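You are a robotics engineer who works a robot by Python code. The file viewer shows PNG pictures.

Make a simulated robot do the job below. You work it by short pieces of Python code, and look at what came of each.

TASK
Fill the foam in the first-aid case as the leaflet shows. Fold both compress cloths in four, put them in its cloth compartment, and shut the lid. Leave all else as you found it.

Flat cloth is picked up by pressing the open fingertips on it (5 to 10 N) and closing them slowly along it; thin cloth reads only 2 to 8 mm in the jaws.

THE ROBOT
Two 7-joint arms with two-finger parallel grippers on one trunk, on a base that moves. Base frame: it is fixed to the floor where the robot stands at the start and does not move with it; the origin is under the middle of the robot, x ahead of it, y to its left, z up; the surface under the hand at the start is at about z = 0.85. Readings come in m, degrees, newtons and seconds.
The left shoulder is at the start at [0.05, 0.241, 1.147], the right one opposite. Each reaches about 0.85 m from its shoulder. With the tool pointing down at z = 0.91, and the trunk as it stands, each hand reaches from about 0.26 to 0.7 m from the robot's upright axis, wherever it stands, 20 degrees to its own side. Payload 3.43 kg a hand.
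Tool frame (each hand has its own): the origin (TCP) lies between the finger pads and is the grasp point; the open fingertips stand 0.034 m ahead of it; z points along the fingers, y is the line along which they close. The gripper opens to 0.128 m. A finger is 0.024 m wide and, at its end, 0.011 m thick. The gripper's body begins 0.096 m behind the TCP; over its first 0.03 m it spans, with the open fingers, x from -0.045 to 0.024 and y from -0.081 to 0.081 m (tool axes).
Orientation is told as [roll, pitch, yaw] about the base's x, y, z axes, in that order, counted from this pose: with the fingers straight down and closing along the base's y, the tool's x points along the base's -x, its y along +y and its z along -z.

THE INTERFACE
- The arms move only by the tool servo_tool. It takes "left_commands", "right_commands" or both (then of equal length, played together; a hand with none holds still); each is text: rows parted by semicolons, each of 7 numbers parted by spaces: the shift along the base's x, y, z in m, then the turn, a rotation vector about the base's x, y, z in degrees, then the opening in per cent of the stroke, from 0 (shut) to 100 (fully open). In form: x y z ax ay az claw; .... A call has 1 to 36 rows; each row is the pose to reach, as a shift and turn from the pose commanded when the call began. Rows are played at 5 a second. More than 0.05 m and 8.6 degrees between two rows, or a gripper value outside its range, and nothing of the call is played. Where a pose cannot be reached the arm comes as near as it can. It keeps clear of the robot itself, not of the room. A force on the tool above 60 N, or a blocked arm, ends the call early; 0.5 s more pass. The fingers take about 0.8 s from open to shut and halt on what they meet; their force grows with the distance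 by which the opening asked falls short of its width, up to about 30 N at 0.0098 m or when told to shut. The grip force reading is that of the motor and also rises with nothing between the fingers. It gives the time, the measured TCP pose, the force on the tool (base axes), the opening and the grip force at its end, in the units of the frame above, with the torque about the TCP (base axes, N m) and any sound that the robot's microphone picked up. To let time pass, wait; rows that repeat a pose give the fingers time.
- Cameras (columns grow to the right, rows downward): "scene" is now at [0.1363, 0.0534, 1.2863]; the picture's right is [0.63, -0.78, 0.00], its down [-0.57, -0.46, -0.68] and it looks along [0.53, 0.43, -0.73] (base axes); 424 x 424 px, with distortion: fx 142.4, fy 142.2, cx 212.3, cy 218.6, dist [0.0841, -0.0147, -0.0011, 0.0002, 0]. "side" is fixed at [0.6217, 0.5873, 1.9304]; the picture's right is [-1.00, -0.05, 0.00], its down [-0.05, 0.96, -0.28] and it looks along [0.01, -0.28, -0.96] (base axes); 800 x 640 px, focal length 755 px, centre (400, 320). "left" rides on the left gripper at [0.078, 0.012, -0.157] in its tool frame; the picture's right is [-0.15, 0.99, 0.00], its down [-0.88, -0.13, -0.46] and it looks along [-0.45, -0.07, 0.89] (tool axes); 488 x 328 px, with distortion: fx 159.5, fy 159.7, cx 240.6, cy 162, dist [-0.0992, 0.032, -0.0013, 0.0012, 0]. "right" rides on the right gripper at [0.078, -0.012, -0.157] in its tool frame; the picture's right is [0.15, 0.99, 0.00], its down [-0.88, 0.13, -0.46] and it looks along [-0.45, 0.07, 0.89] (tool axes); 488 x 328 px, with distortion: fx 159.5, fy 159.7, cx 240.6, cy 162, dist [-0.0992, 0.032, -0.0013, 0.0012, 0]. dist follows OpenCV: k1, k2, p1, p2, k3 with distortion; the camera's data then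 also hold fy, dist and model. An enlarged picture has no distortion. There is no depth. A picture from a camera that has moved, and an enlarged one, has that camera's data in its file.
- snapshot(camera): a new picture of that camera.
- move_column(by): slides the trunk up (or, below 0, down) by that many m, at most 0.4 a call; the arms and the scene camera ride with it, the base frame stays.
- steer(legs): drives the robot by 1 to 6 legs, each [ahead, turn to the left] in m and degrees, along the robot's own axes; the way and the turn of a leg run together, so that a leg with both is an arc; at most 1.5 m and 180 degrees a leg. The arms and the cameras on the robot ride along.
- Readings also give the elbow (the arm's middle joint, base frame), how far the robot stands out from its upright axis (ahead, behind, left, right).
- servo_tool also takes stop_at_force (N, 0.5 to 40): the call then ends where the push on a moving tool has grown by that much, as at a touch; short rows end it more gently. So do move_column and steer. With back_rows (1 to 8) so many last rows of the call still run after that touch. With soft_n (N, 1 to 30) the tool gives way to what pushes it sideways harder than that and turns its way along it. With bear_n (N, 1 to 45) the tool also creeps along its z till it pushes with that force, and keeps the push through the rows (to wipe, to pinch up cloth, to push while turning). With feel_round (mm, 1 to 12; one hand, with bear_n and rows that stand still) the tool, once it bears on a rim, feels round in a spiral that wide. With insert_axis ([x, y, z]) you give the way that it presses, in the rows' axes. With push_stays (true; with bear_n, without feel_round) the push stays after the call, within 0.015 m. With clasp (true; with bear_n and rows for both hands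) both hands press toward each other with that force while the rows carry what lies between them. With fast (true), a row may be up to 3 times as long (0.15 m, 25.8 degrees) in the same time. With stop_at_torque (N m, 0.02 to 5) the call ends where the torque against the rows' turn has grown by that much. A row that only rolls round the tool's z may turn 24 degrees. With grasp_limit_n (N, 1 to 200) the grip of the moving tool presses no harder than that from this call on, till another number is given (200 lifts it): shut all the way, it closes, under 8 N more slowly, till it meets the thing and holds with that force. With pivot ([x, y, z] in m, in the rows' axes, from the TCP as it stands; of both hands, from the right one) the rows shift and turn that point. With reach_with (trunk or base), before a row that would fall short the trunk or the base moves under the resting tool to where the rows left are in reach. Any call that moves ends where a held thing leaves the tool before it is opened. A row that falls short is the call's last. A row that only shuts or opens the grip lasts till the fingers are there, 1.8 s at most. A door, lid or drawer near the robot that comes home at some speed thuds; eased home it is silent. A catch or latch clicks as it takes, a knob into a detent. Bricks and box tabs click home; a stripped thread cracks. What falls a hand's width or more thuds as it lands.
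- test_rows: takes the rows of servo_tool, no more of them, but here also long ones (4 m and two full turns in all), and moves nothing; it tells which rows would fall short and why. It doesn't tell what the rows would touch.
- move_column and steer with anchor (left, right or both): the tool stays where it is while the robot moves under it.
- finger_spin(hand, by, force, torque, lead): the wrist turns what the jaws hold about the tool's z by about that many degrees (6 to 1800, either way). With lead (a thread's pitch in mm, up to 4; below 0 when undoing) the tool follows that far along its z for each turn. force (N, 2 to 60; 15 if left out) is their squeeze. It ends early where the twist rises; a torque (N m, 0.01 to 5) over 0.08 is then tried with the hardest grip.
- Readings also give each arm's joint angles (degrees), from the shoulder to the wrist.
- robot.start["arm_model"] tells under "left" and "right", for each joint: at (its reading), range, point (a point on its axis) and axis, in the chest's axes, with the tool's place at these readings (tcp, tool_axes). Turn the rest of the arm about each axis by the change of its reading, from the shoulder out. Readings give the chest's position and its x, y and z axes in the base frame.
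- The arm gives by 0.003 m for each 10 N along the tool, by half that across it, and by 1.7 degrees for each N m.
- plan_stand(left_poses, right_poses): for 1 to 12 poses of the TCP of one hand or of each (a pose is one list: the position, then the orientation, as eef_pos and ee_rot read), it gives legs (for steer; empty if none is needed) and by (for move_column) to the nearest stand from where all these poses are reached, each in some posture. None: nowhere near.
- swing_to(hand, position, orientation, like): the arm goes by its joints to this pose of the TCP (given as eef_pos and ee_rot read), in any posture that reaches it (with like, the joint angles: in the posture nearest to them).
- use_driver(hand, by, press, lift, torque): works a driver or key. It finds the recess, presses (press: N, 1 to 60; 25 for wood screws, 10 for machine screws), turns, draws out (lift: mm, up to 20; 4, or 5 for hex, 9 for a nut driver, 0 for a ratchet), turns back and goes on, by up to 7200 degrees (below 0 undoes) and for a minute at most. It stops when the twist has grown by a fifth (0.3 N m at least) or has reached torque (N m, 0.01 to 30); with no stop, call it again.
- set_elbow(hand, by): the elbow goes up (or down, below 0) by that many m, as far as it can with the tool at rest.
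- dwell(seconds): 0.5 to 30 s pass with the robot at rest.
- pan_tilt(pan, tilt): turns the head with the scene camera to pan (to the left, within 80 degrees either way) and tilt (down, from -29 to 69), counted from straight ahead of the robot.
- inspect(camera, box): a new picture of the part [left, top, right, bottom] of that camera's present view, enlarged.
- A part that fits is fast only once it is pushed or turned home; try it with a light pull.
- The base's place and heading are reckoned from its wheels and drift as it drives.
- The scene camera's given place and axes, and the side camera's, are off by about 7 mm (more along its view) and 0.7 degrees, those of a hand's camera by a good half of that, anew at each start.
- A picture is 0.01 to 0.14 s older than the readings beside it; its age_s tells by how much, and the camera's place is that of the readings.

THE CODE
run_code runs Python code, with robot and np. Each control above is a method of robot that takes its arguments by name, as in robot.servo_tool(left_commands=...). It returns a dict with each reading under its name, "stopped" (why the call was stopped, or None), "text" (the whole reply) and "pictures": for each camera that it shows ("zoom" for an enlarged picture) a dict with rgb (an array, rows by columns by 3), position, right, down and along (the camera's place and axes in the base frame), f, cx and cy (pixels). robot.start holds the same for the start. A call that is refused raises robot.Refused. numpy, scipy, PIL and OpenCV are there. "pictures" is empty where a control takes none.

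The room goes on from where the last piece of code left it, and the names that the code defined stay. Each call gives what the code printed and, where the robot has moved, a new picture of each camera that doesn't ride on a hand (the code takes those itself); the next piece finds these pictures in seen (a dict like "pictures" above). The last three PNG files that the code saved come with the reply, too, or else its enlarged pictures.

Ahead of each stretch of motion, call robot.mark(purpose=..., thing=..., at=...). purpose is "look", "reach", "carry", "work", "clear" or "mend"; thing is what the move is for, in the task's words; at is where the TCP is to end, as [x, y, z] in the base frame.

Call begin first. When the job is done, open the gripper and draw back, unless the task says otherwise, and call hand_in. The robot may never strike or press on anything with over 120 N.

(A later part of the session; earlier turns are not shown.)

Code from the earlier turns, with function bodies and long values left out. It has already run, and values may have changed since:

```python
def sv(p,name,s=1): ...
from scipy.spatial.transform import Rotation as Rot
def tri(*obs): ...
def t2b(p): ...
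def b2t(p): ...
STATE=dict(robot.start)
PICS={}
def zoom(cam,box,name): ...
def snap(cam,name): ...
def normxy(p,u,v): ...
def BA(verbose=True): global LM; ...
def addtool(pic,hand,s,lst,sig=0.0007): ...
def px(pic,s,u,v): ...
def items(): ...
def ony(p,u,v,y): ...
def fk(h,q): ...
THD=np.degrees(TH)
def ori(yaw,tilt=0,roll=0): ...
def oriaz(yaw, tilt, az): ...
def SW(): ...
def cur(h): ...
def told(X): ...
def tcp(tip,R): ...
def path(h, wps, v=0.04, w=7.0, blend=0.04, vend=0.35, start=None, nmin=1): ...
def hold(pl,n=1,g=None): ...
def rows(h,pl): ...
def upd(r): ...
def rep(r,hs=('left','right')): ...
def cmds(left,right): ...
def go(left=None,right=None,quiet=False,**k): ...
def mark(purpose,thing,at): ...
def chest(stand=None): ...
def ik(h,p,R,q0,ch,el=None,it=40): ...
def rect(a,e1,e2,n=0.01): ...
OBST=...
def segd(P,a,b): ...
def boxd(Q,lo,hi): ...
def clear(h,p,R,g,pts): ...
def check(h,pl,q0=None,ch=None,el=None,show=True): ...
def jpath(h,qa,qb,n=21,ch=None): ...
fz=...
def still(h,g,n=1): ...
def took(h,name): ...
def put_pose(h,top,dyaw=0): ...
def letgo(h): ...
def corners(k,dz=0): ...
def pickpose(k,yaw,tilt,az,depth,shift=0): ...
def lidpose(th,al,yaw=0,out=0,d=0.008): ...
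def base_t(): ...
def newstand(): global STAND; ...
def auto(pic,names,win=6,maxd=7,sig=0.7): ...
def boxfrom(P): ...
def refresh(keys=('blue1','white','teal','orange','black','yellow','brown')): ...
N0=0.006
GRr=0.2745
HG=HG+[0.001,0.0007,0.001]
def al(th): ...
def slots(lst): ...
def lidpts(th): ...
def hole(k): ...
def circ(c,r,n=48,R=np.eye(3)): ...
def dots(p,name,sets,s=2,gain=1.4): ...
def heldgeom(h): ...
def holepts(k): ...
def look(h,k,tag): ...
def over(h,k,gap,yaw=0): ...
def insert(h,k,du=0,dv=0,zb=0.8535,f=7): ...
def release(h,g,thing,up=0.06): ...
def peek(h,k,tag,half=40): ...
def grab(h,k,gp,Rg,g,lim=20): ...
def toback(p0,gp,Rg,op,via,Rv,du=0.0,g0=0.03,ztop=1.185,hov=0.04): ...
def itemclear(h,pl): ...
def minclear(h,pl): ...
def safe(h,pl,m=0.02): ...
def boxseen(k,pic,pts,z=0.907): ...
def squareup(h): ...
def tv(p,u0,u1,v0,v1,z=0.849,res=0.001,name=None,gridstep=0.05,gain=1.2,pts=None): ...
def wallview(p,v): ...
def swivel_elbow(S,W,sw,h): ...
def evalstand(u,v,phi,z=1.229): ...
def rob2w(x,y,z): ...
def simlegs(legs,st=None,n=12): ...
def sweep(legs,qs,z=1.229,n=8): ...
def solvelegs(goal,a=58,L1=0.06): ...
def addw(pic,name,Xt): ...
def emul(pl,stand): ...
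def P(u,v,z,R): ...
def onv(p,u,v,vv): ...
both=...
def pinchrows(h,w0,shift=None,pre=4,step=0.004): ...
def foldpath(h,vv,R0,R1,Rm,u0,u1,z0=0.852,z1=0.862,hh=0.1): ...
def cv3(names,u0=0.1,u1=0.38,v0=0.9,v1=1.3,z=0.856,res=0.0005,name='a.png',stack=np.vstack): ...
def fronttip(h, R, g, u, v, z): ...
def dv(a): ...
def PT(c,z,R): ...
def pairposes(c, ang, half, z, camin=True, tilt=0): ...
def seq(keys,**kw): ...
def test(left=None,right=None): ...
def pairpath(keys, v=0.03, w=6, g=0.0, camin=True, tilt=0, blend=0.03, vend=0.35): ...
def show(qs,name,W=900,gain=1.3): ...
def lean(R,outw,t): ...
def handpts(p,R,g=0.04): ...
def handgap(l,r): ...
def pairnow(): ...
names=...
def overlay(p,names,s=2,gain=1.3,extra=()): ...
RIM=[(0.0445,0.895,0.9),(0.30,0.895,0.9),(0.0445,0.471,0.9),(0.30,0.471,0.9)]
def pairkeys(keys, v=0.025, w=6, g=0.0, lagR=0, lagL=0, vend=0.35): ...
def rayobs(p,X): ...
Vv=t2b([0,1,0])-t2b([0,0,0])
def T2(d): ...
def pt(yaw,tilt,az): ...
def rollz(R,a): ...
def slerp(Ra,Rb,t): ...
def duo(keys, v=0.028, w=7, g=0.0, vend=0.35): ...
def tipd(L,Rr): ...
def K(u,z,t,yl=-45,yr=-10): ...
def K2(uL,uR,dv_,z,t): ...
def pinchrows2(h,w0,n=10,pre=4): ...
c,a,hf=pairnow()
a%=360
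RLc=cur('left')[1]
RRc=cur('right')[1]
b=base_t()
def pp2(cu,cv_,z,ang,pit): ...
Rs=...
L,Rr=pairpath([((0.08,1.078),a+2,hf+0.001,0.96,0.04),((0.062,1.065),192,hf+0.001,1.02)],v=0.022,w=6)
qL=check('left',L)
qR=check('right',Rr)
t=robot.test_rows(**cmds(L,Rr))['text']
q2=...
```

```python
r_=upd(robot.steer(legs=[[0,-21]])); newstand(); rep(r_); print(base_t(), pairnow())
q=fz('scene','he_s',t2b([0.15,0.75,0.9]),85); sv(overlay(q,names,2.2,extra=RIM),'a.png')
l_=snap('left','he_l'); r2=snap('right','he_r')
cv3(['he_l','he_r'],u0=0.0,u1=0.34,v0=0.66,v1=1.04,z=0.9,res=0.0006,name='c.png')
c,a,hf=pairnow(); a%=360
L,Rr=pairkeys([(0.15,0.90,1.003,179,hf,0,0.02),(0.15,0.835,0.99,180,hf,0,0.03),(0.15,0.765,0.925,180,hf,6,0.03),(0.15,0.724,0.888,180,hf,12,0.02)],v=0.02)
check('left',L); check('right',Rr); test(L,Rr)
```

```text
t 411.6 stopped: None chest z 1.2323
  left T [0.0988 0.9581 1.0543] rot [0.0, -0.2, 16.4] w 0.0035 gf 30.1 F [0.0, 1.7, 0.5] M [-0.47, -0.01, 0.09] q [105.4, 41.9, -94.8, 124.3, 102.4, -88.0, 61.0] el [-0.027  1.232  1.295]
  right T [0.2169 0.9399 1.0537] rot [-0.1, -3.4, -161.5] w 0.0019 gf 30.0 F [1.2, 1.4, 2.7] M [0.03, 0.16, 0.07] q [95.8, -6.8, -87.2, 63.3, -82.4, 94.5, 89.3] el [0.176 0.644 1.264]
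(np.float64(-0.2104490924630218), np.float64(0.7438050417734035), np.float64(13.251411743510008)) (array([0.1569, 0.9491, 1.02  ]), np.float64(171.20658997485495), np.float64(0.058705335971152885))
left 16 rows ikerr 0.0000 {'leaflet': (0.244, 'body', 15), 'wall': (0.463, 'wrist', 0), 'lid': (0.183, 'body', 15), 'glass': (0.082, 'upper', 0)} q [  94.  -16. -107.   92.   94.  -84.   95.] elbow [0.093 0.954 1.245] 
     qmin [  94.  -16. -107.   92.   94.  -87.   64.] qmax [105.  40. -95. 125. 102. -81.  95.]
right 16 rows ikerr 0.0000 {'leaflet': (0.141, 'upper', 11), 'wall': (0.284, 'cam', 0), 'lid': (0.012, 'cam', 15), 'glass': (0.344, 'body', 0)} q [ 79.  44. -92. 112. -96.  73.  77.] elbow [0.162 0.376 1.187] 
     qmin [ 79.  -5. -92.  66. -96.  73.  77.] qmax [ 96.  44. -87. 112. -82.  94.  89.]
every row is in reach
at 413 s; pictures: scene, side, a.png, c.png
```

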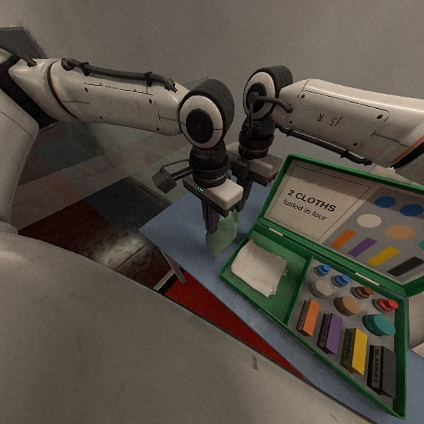

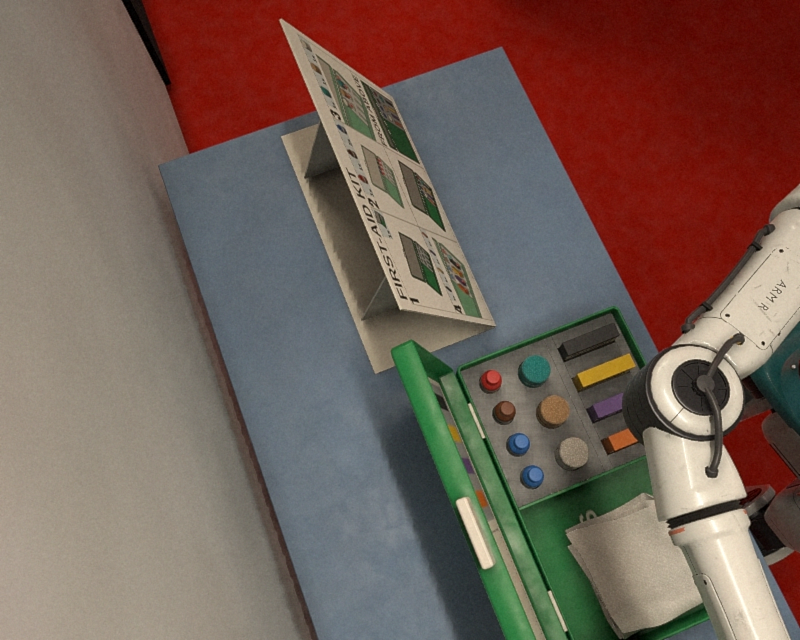

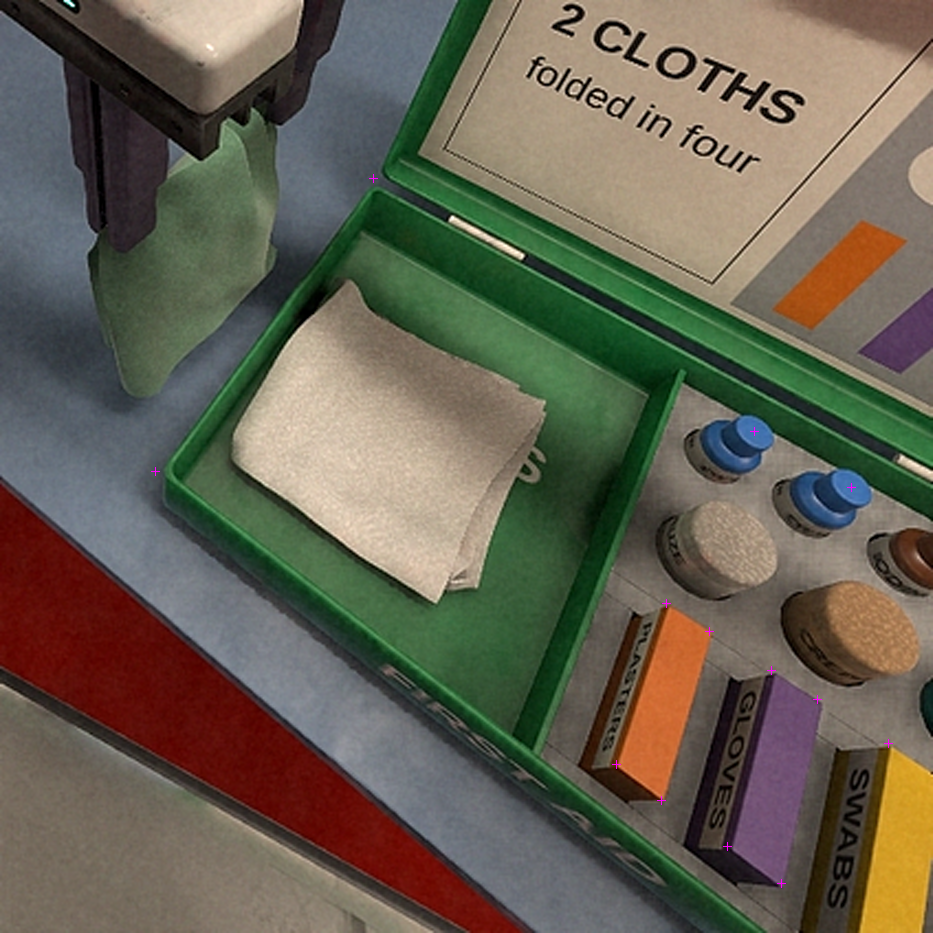

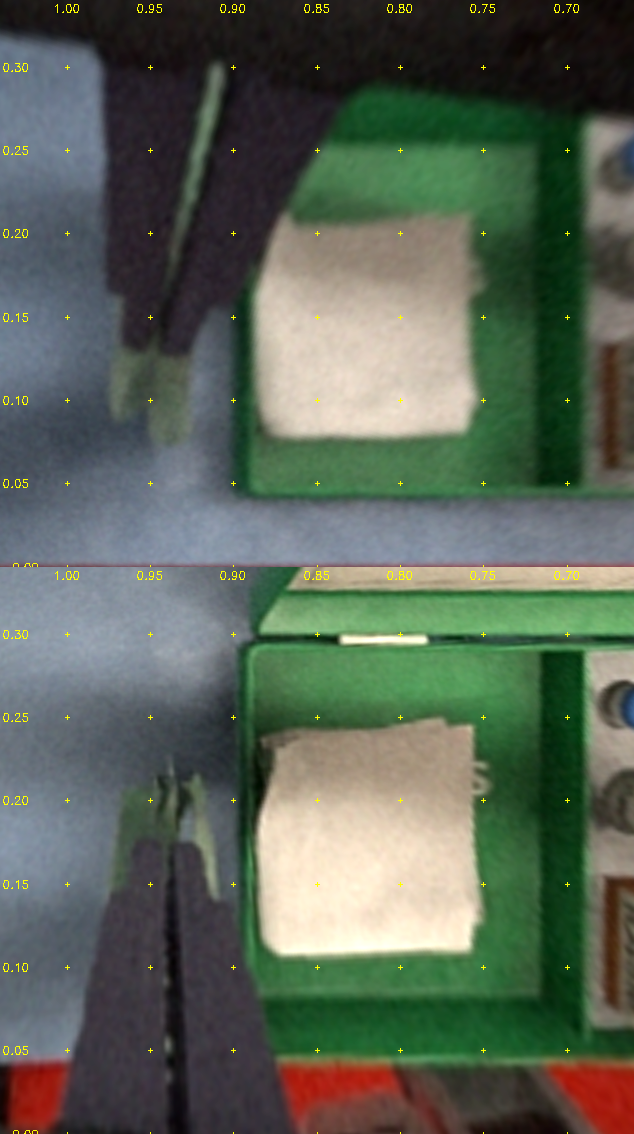

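```python
L,Rr=pairkeys([(0.151,0.90,1.003,179,hf,0,0.02),(0.151,0.84,0.99,180,hf,0,0.03),(0.151,0.77,0.925,180,hf,4,0.03),(0.151,0.731,0.886,180,hf,8,0.02)],v=0.018)
check('left',L); check('right',Rr); t=robot.test_rows(**cmds(L,Rr))['text']; print(t[:200])
if 'every row' in t:
    r_=go(L,Rr)
    q=fz('scene','hf_s',t2b([0.15,0.79,0.88]),55); show([q],'a.png',gain=1.5)
    both('hf',80)
    q=zoom('side',[520,440,780,640],'hf_d'); show([q],'c.png',gain=1.3)
```

```text
left 17 rows ikerr 0.0000 {'leaflet': (0.257, 'body', 16), 'wall': (0.463, 'wrist', 0), 'lid': (0.182, 'body', 16), 'glass': (0.081, 'upper', 0)} q [  93.  -11. -107.   97.   91.  -81.   95.] elbow [0.095 0.981 1.243] 
     qmin [  93.  -11. -107.   97.   91.  -87.   64.] qmax [105.  40. -95. 124. 102. -80.  95.]
right 17 rows ikerr 0.0000 {'leaflet': (0.14, 'upper', 12), 'wall': (0.284, 'cam', 0), 'lid': (0.011, 'cam', 16), 'glass': (0.343, 'body', 0)} q [ 81.  39. -94. 110. -96.  76.  80.] elbow [0.174 0.4   1.19 ] 
     qmin [ 81.  -5. -94.  65. -96.  76.  80.] qmax [ 96.  39. -87. 110. -82.  94.  89.]
every row is in reach
t 419.0 stopped: None chest z 1.2323
  left T [0.0919 0.7266 0.9221] rot [8.0, -0.3, 25.1] w 0.0035 gf 30.0 F [-0.3, 3.6, -0.3] M [-0.54, -0.04, 0.08] q [93.4, -11.3, -106.4, 96.9, 91.8, -80.7, 95.3] el [0.095 0.981 1.244]
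  right T [0.2114 0.7264 0.9224] rot [-7.9, -2.7, -152.3] w 0.0019 gf 30.4 F [0.2, 2.5, 2.1] M [-0.38, -0.03, 0.07] q [80.7, 39.4, -93.1, 110.0, -95.8, 76.7, 80.3] el [0.174 0.4   1.19 ]
  > left joints allow a turn about the tool's z of: [260.0, -70.0]
  > right joints allow a turn about the tool's z of: [90.0, -250.0]
at 419 s; pictures: scene, side, a.png, b.png, c.png
```

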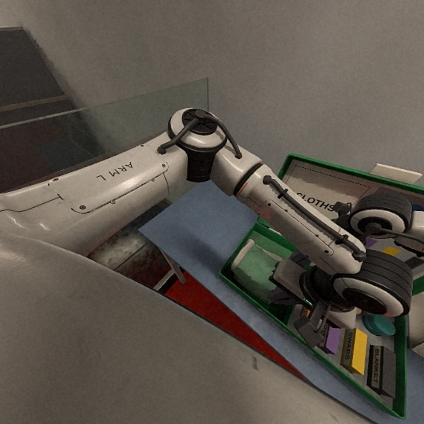

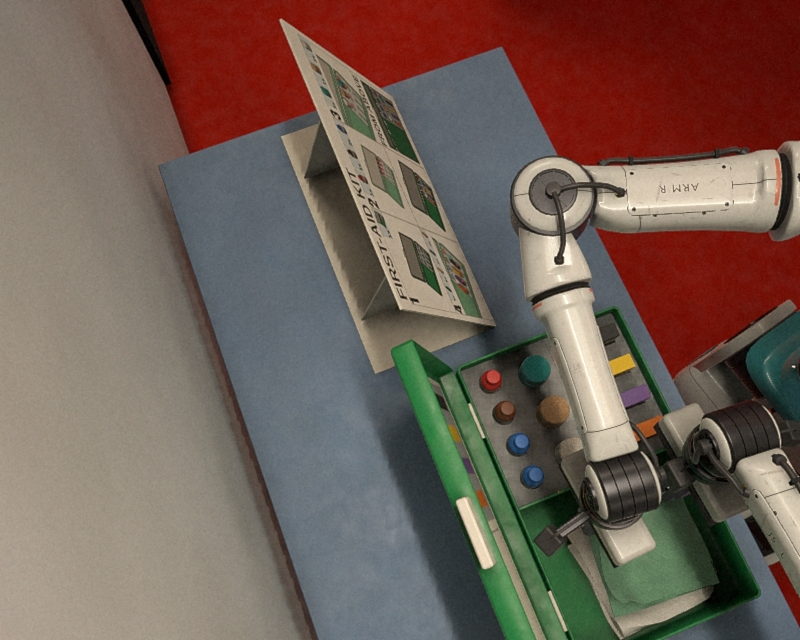

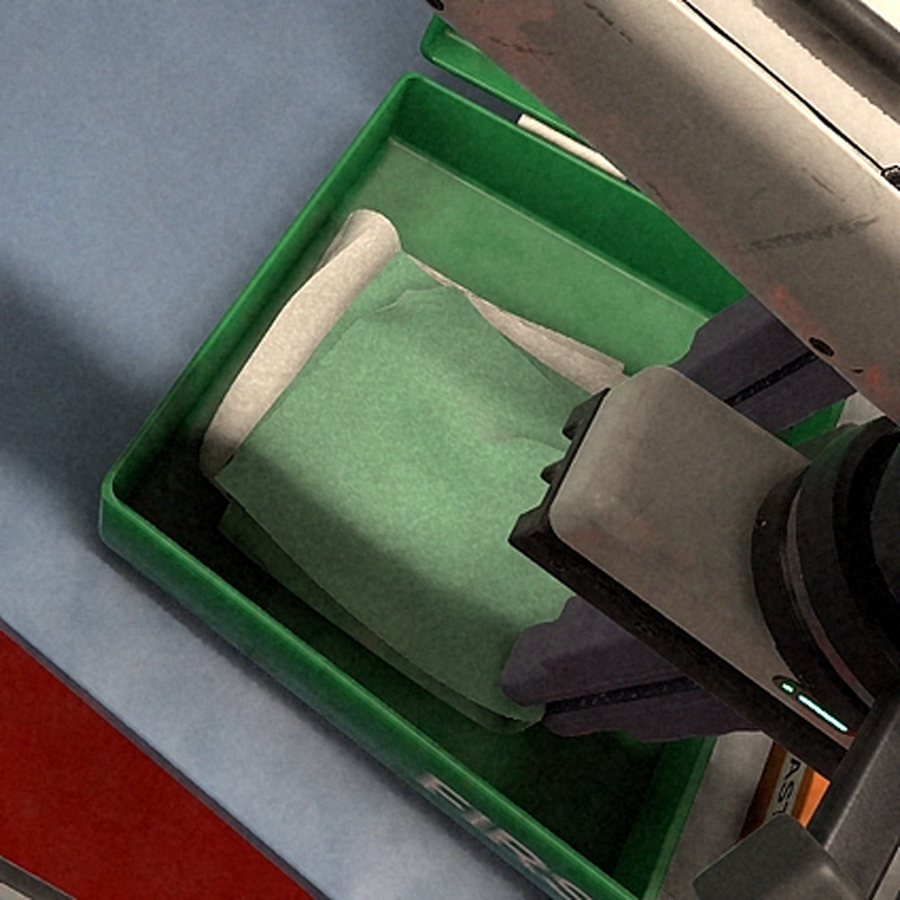

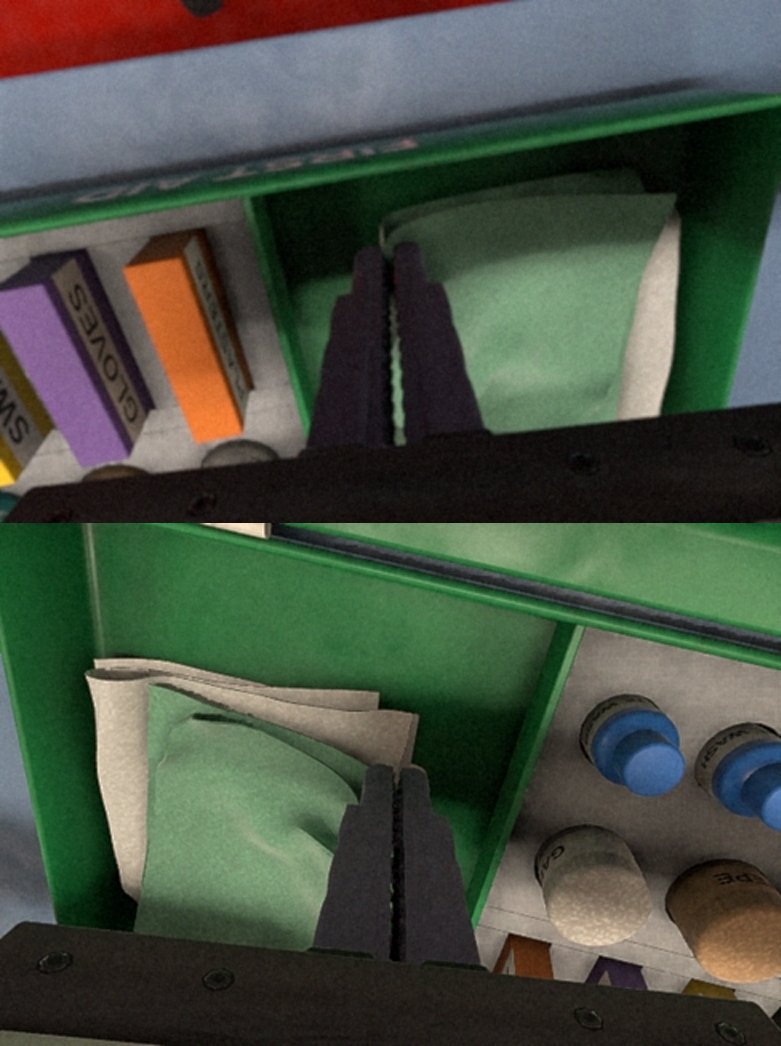

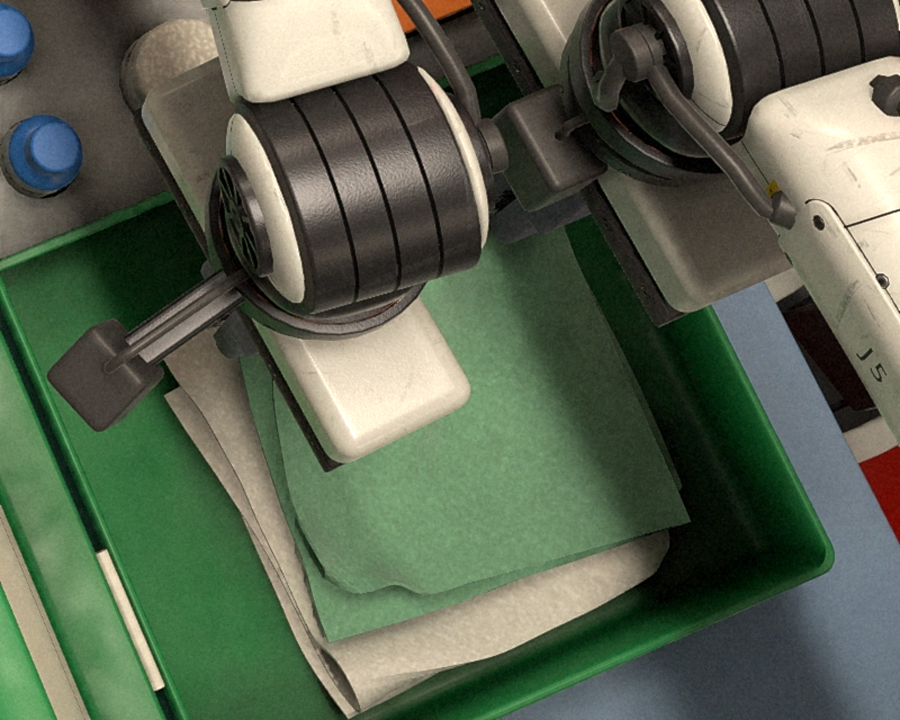

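```python
pL,RLc=cur('left'); pR,RRc=cur('right'); dn=np.array([0,0,-0.005])
RLp=ori(THD+5); RRp=pt(-180,20,0)
l=[(pL+dn*0.6,RLc,0),(pL+dn,RLc,0.01),(pL+dn,RLc,0.02)]+path('left',[(pL-0.008*Vv+[0,0,0.008],RLc,0.02,0.004),(pL-0.011*Vv+[0,0,0.035],RLc,0.022,0.012),(P(0.085,0.78,0.985,RLp),RLp,0.03,0.04),(P(0.08,0.97,1.0,RLp),RLp,0.03)],v=0.028,start=(pL+dn,RLc,0.02))
r=[(pR+dn*0.6,RRc,0),(pR+dn,RRc,0.01),(pR+dn,RRc,0.02)]+path('right',[(pR-0.008*Vv+[0,0,0.008],RRc,0.02,0.004),(pR-0.011*Vv+[0,0,0.035],RRc,0.022,0.012),(P(0.207,0.70,1.0,lean(ori(THD-178),0,3)),lean(ori(THD-178),0,3),0.04,0.03),(P(0.23,0.66,1.12,RRp),RRp,0.09)],v=0.024,start=(pR+dn,RRc,0.02))
check('left',l); check('right',r); gp=handgap(l,r); print(gp); t=robot.test_rows(**cmds(l,r))['text']; print(t[:300])
print([b2t(p+0.034*R[:,2]).round(3).tolist() for p,R,g in r[:8]])
```

```text
left 17 rows ikerr 0.0000 {'leaflet': (0.254, 'body', 3), 'wall': (0.469, 'wrist', 4), 'lid': (0.182, 'body', 1), 'glass': (0.059, 'upper', 16)} q [103.  46. -96. 129.  99. -87.  75.] elbow [-0.042  1.245  1.284] 
     qmin [  93.  -12. -107.   96.   91.  -87.   75.] qmax [103.  46. -95. 129.  99. -80.  97.]
right 16 rows ikerr 0.0000 {'leaflet': (0.144, 'fore', 1), 'wall': (0.292, 'cam', 4), 'lid': (0.012, 'cam', 2), 'glass': (0.564, 'body', 0)} q [109.  46. -81. 125. -86. 102.  92.] elbow [0.148 0.366 1.311] 
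     qmin [ 80.  39. -93. 110. -96.  76.  80.] qmax [109.  46. -81. 125. -83. 102.  92.]
[0.03, 0.03, 0.03, 0.03, 0.031, 0.031, 0.031, 0.04, 0.051, 0.058, 0.067, 0.079, 0.102, 0.13, 0.158, 0.176, 0.185]
every row is in reach
[[0.21, 0.731, 0.886], [0.21, 0.731, 0.884], [0.21, 0.731, 0.884], [0.21, 0.726, 0.892], [0.21, 0.722, 0.908], [0.209, 0.718, 0.93], [0.209, 0.713, 0.951], [0.208, 0.707, 0.973]]
at 419 s; pictures: scene, side
```

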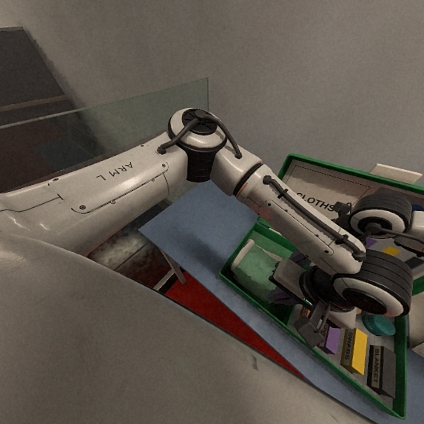

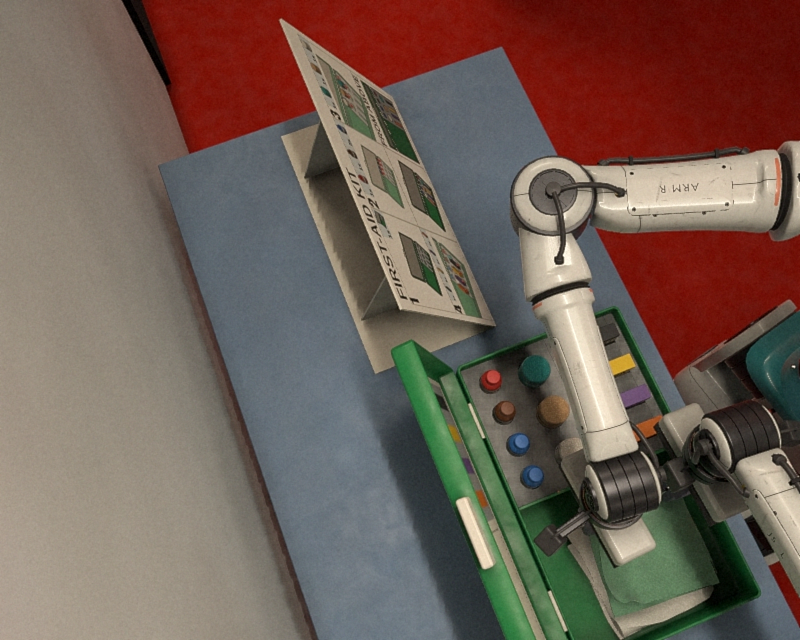

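```python
mark('clear','green compress cloth',r[-1][0])
r_=go(l,r)
d=zoom('side',[520,440,780,640],'hg_d'); sv(tv(d,0.04,0.30,0.68,0.90,z=0.872,res=0.0003,gridstep=0.02,gain=1.3),'a.png')
q=fz('scene','hg_s',t2b([0.15,0.79,0.87]),45); show([q],'b.png',gain=1.6)
q=fz('right','hg_r',t2b([0.15,0.79,0.87]),42); q2=fz('left','hg_l',t2b([0.15,0.79,0.87]),60); show([q,q2],'c.png',gain=1.4)
```

```text
t 423.2 stopped: None chest z 1.2323
  left T [0.0801 0.9702 1.0342] rot [-0.2, -0.1, 29.5] w 0.0294 gf 0.1 F [0.7, 1.8, 1.0] M [-0.5, 0.09, 0.21] q [102.9, 45.9, -95.6, 129.1, 99.2, -87.0, 74.9] el [-0.042  1.245  1.282]
  right T [0.2189 0.6598 1.1522] rot [-0.2, 19.5, -155.4] w 0.0899 gf 0.0 F [0.6, 2.8, 0.2] M [-0.36, 0.15, -0.27] q [108.7, 46.1, -80.1, 124.9, -85.5, 101.9, 91.0] el [0.149 0.365 1.309]
  > left joints allow a turn about the tool's z of: [240.0, -100.0]
  > right joints allow a turn about the tool's z of: [80.0, -260.0]
at 423 s; pictures: scene, side, a.png, b.png, c.png
```

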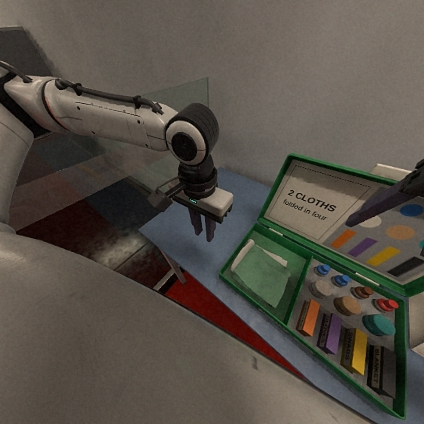

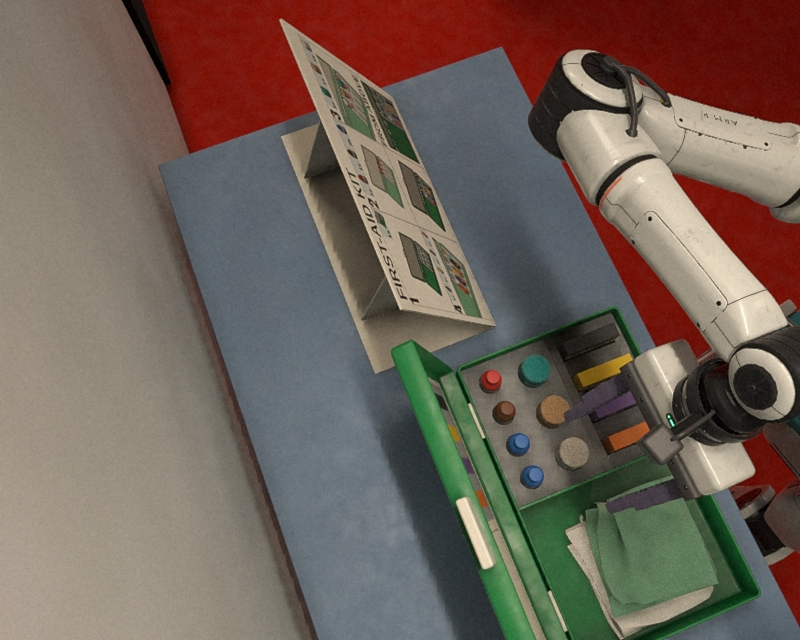

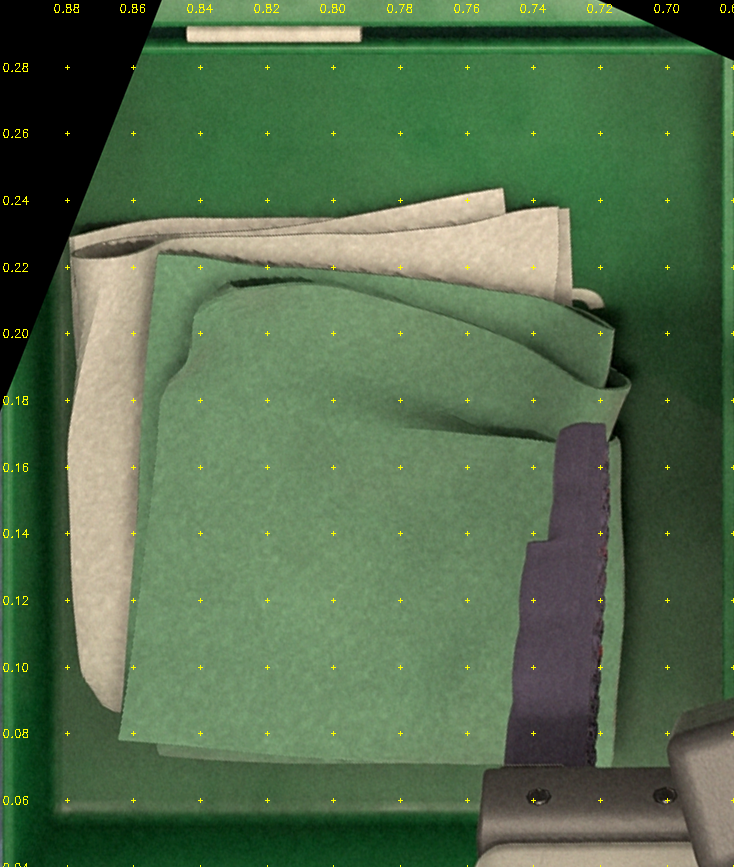

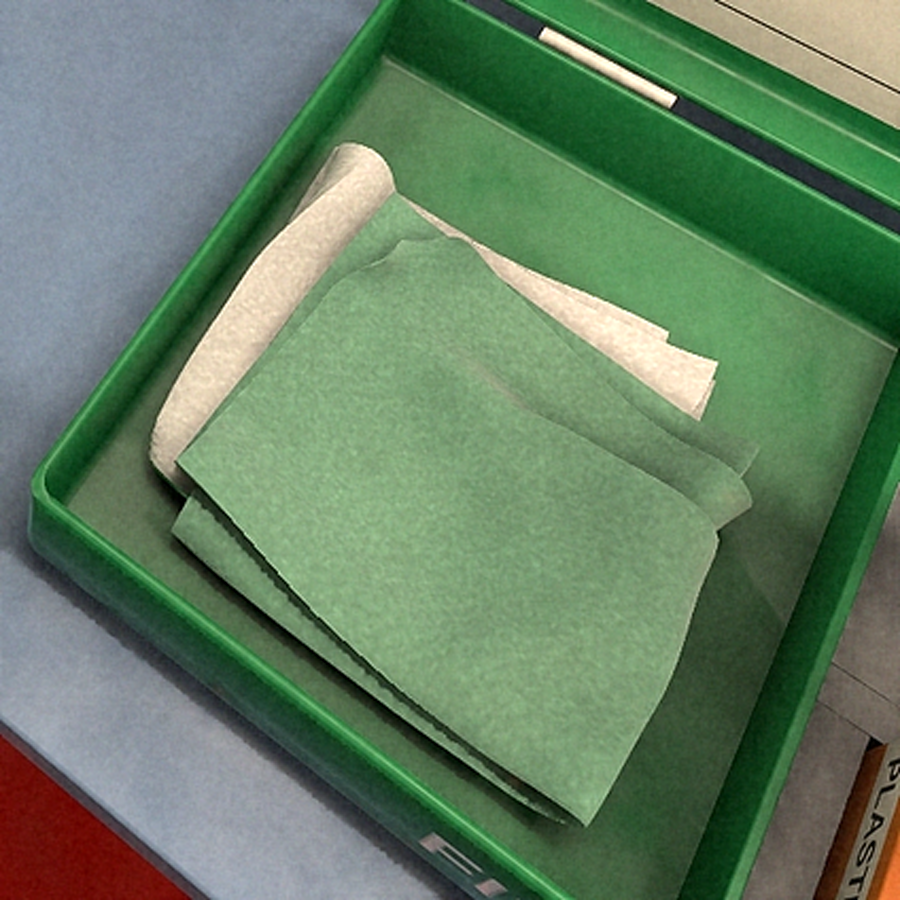

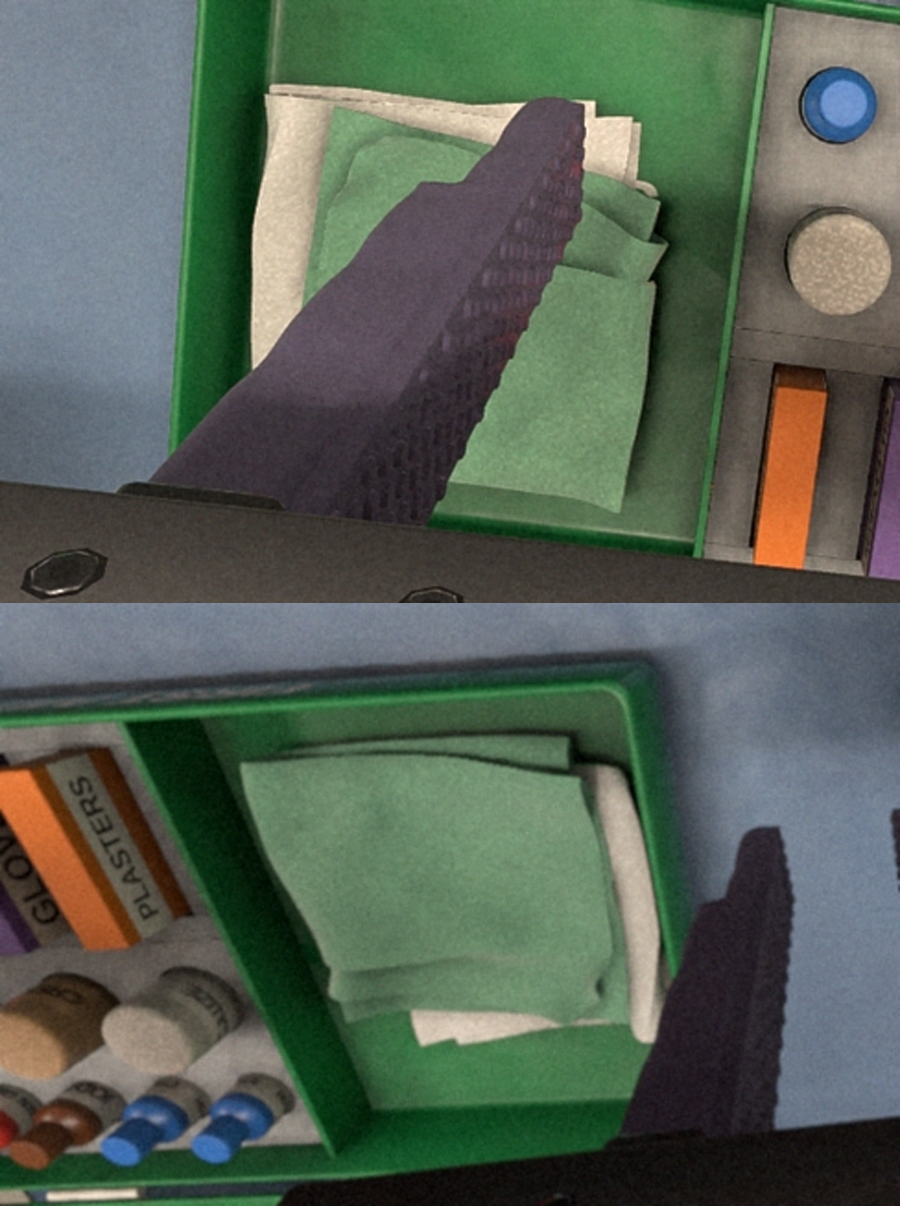

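```python
d1=zoom('side',[430,470,590,640],'hi_d'); show([d1],'a.png',W=900,gain=1.2)
q=fz('right','hi_r',t2b([0.33,0.68,1.03]),150); show([q],'b.png',W=976,gain=1.3)
q=fz('scene','hi_s',t2b([0.34,0.69,1.03]),70); show([q],'c.png',gain=1.5)
print(d1['rgb'].shape,PICS['hi_r']['rgb'].shape,PICS['hi_s']['rgb'].shape)
```

```text
(640, 800, 3) (327, 488, 3) (424, 424, 3)
at 423 s; pictures: a.png, b.png, c.png
```

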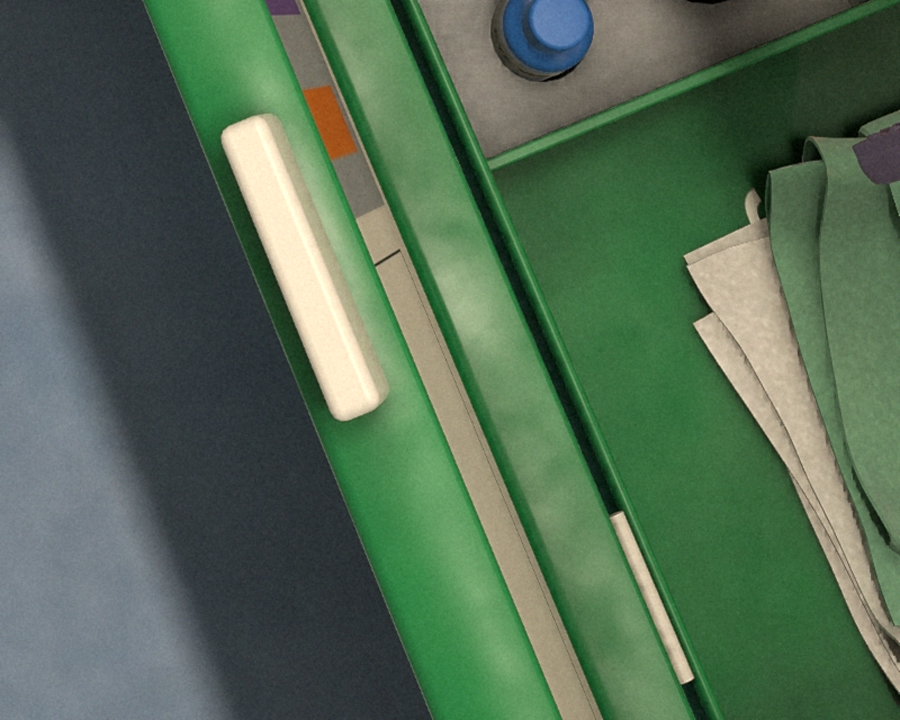

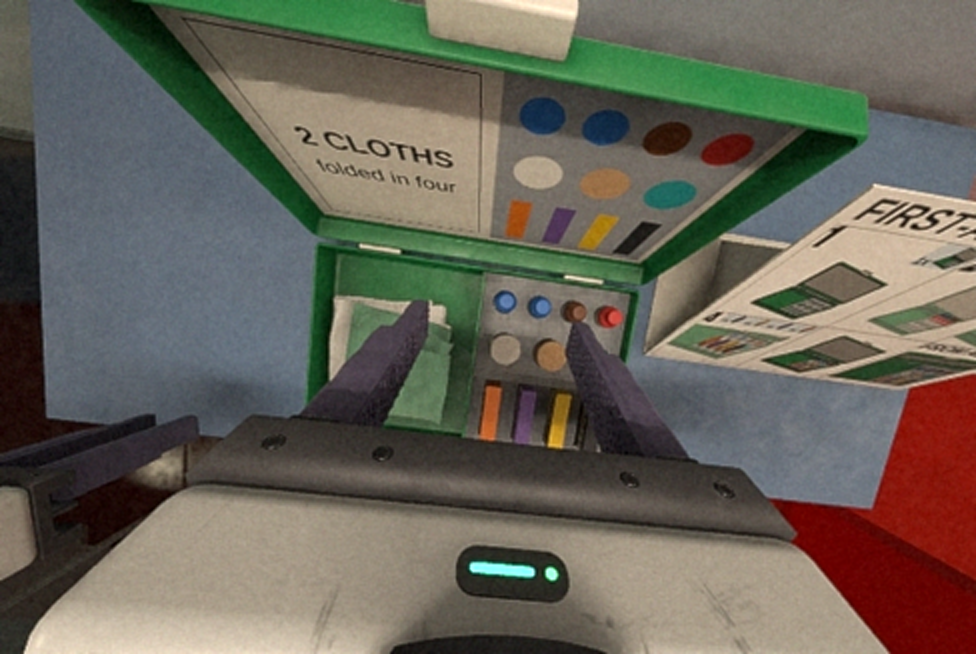

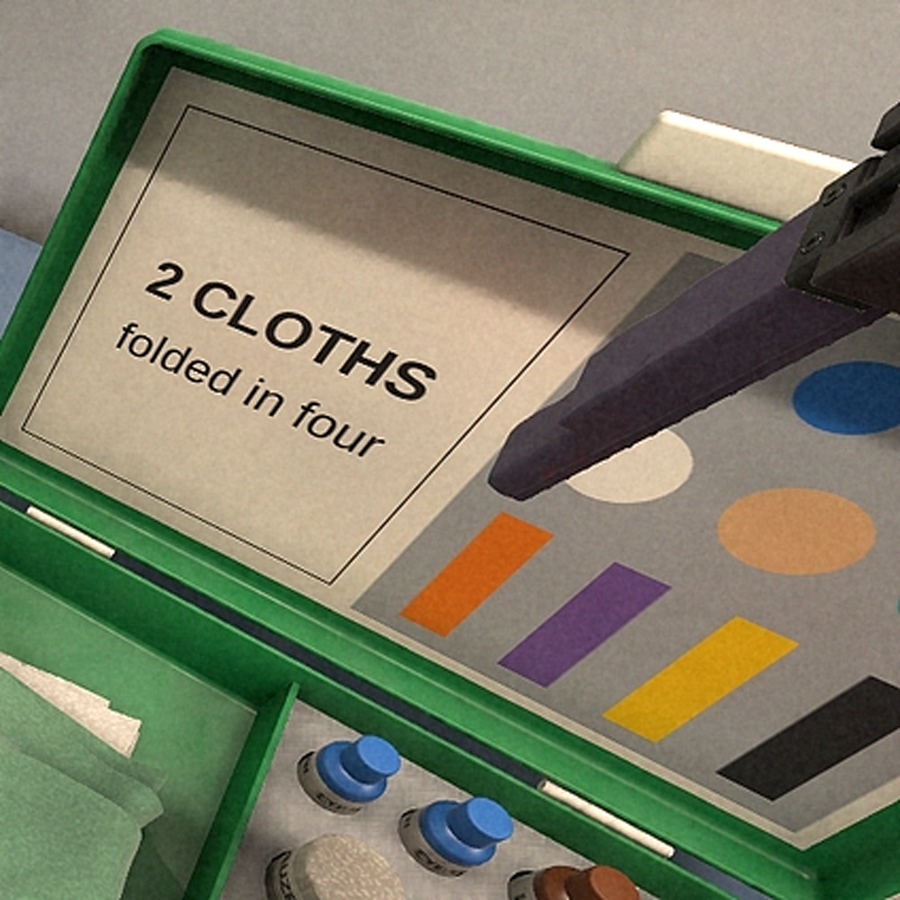

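```python
sD=900/800; sR=2; sS=900/424
def T(n,*o):
    X,e=tri(*o); print(n,b2t(X).round(4),e); return b2t(X)
T('barrel L left end',px('hi_d',sD,688,682),px('hi_r',sR,359,246),px('hi_s',sS,30,511))
T('barrel L right end',px('hi_d',sD,617,515),px('hi_r',sR,403,252),px('hi_s',sS,112,554))
T('  (hand+scene)',px('hi_r',sR,403,252),px('hi_s',sS,112,554))
T('barrel R left',px('hi_r',sR,564,277),px('hi_s',sS,543,787))
T('barrel R right',px('hi_r',sR,603,283),px('hi_s',sS,671,851))
T('tab tip left near',px('hi_d',sD,375,405),px('hi_s',sS,664,114))
T('tab root left',px('hi_r',sR,428,38),px('hi_s',sS,619,166),px('hi_d',sD,388,392))
T('tab root right',px('hi_r',sR,566,60),px('hi_d',sD,280,118))
T('lid corner left',px('hi_s',sS,140,45),px('hi_r',sR,76,-3))
for X in([0.3,0.683,0.904],):
    pass
def tabpt(th,r,n,H=(0.299,0.904)):
    t=np.radians(th); return np.array([H[0]-r*np.cos(t)+n*np.sin(t),H[1]+r*np.sin(t)+n*np.cos(t)])
for th in(0,102,103,104,105): print(th,tabpt(th,0.2745,0.008).round(4),tabpt(th,0.2545,0.008).round(4))
```

```text
barrel L left end [0.2951 0.8371 0.9062] [0.0015, 0.0005, 0.0013]
barrel L right end [0.2959 0.7866 0.9047] [0.0024, 0.0031, 0.0009]
  (hand+scene) [0.2975 0.7858 0.9021] [0.0017, 0.0017]
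barrel R left [0.2954 0.5771 0.9043] [0.0001, 0.0001]
barrel R right [0.2952 0.5272 0.907 ] [0.0011, 0.0011]
tab tip left near [0.3753 0.7173 1.1671] [0.0001, 0.0001]
tab root left [0.3695 0.717  1.1479] [0.001, 0.0009, 0.0001]
tab root right [0.3687 0.649  1.1512] [0.0019, 0.0019]
lid corner left [0.364  0.8899 1.1396] [0.0012, 0.0012]
0 [0.0245 0.912 ] [0.0445 0.912 ]
102 [0.3639 1.1708] [0.3597 1.1513]
103 [0.3685 1.1697] [0.364  1.1502]
104 [0.3732 1.1684] [0.3683 1.149 ]
105 [0.3778 1.1671] [0.3726 1.1478]
at 423 s; pictures: none, as the robot has not moved
```

```python
HG=np.array([0.296,0.683,0.905]); GRr=0.2712; N0=0.012; OBST['lid']=lidpts(105)
def lp(th,al,out=0,back=0,d=0.009):
    t=np.radians(th); r=np.array([-np.cos(t),0,np.sin(t)]); n=np.array([np.sin(t),0,np.cos(t)])
    R=pt(-180,90-al,0); G=t2b(HG+(GRr+out)*r+N0*n)
    return G-(0.034-d+back)*R[:,2],R
def alof(th,a0=55,a1=78): return a0+(a1-a0)*np.clip((105-th)/105,0,1)**1.5
b=base_t(); print(b)
for back in(0,0.08,0.12,0.16):
    st=(b[0]-back*np.cos(np.radians(b[2])),b[1]-back*np.sin(np.radians(b[2])),b[2],1.229)
    pl=[(*lp(105,55,back=0.05),0.09)]+[(*lp(th,alof(th)),0.07) for th in np.linspace(105,0,12)]
    print(back,robot.test_rows(**cmds(None,emul(pl,st)))['text'][:200].replace('\n',' '))
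    ob=OBST.pop('lid'); check('right',pl,None,chest(st)); OBST['lid']=ob
```

```text
(np.float64(-0.2104490924630218), np.float64(0.7438050417734035), np.float64(13.251411743510008))
0 right hand would fall short: row 9, 10, 11, 12, 13 (row 9: joint 4 at its end (1 is at the shoulder); short by 0.033 m and 2.0 degrees; the last pose is in reach with the trunk moved by -0.3 m; with r
right 13 rows ikerr 0.0565 {'leaflet': (0.112, 'upper', 12), 'wall': (0.226, 'fing', 1), 'glass': (0.552, 'wrist', 11)} q [  64.   20.  -89.  143. -116.  114.  132.] elbow [0.174 0.497 1.098] 
     qmin [  64.   15.  -89.  106. -116.   95.   76.] qmax [113.  41. -76. 143. -78. 114. 141.]
0.08 every row is in reach
right 13 rows ikerr 0.0000 {'leaflet': (0.202, 'fing', 1), 'wall': (0.226, 'fing', 1), 'glass': (0.597, 'body', 10)} q [  85.   32. -100.  140. -113.   91.  123.] elbow [0.114 0.42  1.203] 
     qmin [  85.   31. -100.   86. -113.   89.   65.] qmax [110.  37. -80. 143. -91. 104. 124.]
0.12 every row is in reach
right 13 rows ikerr 0.0000 {'leaflet': (0.202, 'fing', 1), 'wall': (0.226, 'fing', 1), 'glass': (0.597, 'body', 10)} q [  85.   34.  -98.  134. -112.   90.  114.] elbow [0.072 0.401 1.201] 
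     qmin [  85.   27.  -98.   74. -112.   86.   59.] qmax [109.  36. -81. 136. -95. 102. 115.]
0.16 every row is in reach
right 13 rows ikerr 0.0000 {'leaflet': (0.202, 'fing', 1), 'wall': (0.226, 'fing', 1), 'glass': (0.597, 'body', 10)} q [  84.   34.  -96.  126. -111.   89.  106.] elbow [0.032 0.39  1.201] 
     qmin [  84.   21.  -96.   59. -111.   82.   52.] qmax [108.  35. -83. 129. -98. 101. 107.]
at 423 s; pictures: scene, side
```

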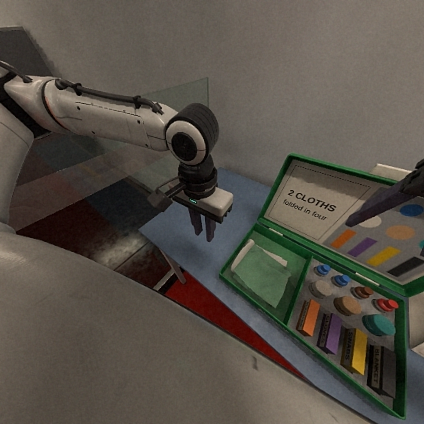

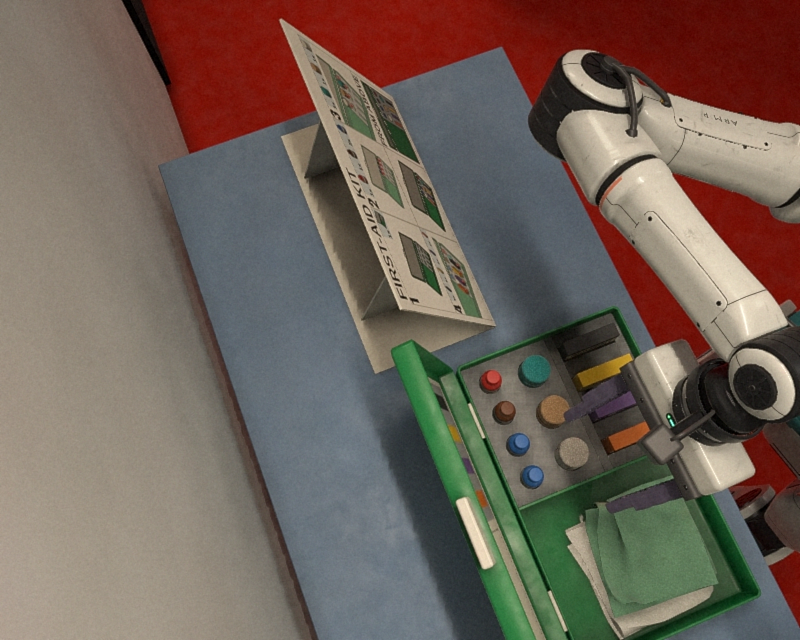

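```python
sweep([[-0.13,0]],{'left':STATE['left_joint angles'],'right':STATE['right_joint angles']})
mark('reach','lid (tab)',lp(105,55)[0])
r_=upd(robot.steer(legs=[[-0.13,0]])); newstand(); rep(r_); print(base_t())
pa,Ra=lp(105,55,back=0.045)
r=path('right',[(pa-0.06*Ra[:,2]+[-0.03,0,-0.01],Ra,0.095,0.05),(pa,Ra,0.095)],v=0.035)
if safe('right',r,0.012):
    r_=go(None,r)
    q=fz('right','ia_r',t2b([0.375,0.683,1.15]),75); show([q],'a.png',W=976,gain=1.2)
    q=fz('scene','ia_s',t2b([0.33,0.69,1.05]),62); show([q],'b.png',gain=1.5)
    d1=zoom('side',[430,470,590,640],'ia_d'); show([d1],'c.png',W=900,gain=1.2)
```

```text
end [-0.337  0.714 13.251] hip gap 0.099 {('left', 'glass'): (0.06, 'upper'), ('right', 'lid'): (0.127, 'fing')}
t 424.3 stopped: None chest z 1.2323
  left T [-0.051   0.9398  1.0352] rot [0.0, -0.3, 29.7] w 0.0294 gf 0.0 F [0.4, 0.8, -0.5] M [-0.39, 0.16, 0.05] q [102.9, 45.7, -95.7, 129.2, 99.1, -87.1, 75.2] el [-0.171  1.215  1.282]
  right T [0.0876 0.6305 1.1531] rot [-0.1, 20.1, -155.3] w 0.0899 gf 0.0 F [0.7, 3.0, 1.8] M [-0.39, 0.23, -0.35] q [108.8, 45.8, -80.3, 125.2, -85.9, 101.9, 91.4] el [0.02  0.337 1.31 ]
(np.float64(-0.3392018918671695), np.float64(0.7172079245312031), np.float64(12.851411743510003))
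right 11 rows ikerr 0.0000 {'leaflet': (0.2, 'fing', 10), 'wall': (0.251, 'fing', 10), 'glass': (0.588, 'fing', 7), 'lid': (0.038, 'fing', 10)} q [ 109.   26.  -86.   73. -107.   88.   58.] elbow [0.051 0.438 1.327] 
     qmin [ 109.   26.  -86.   73. -107.   88.   58.] qmax [113.  45. -80. 123. -87. 102.  90.]
safe True
t 426.8 stopped: None chest z 1.2323
  right T [0.3411 0.6832 1.2222] rot [0.1, 34.6, -155.5] w 0.0937 gf 0.0 F [1.2, 3.5, 1.5] M [-0.38, 0.3, -0.54] q [108.2, 25.4, -84.9, 71.9, -108.0, 89.3, 57.4] el [0.056 0.441 1.324]
  > right joints allow a turn about the tool's z of: [120.0, -230.0]
at 427 s; pictures: scene, side, a.png, b.png, c.png
```

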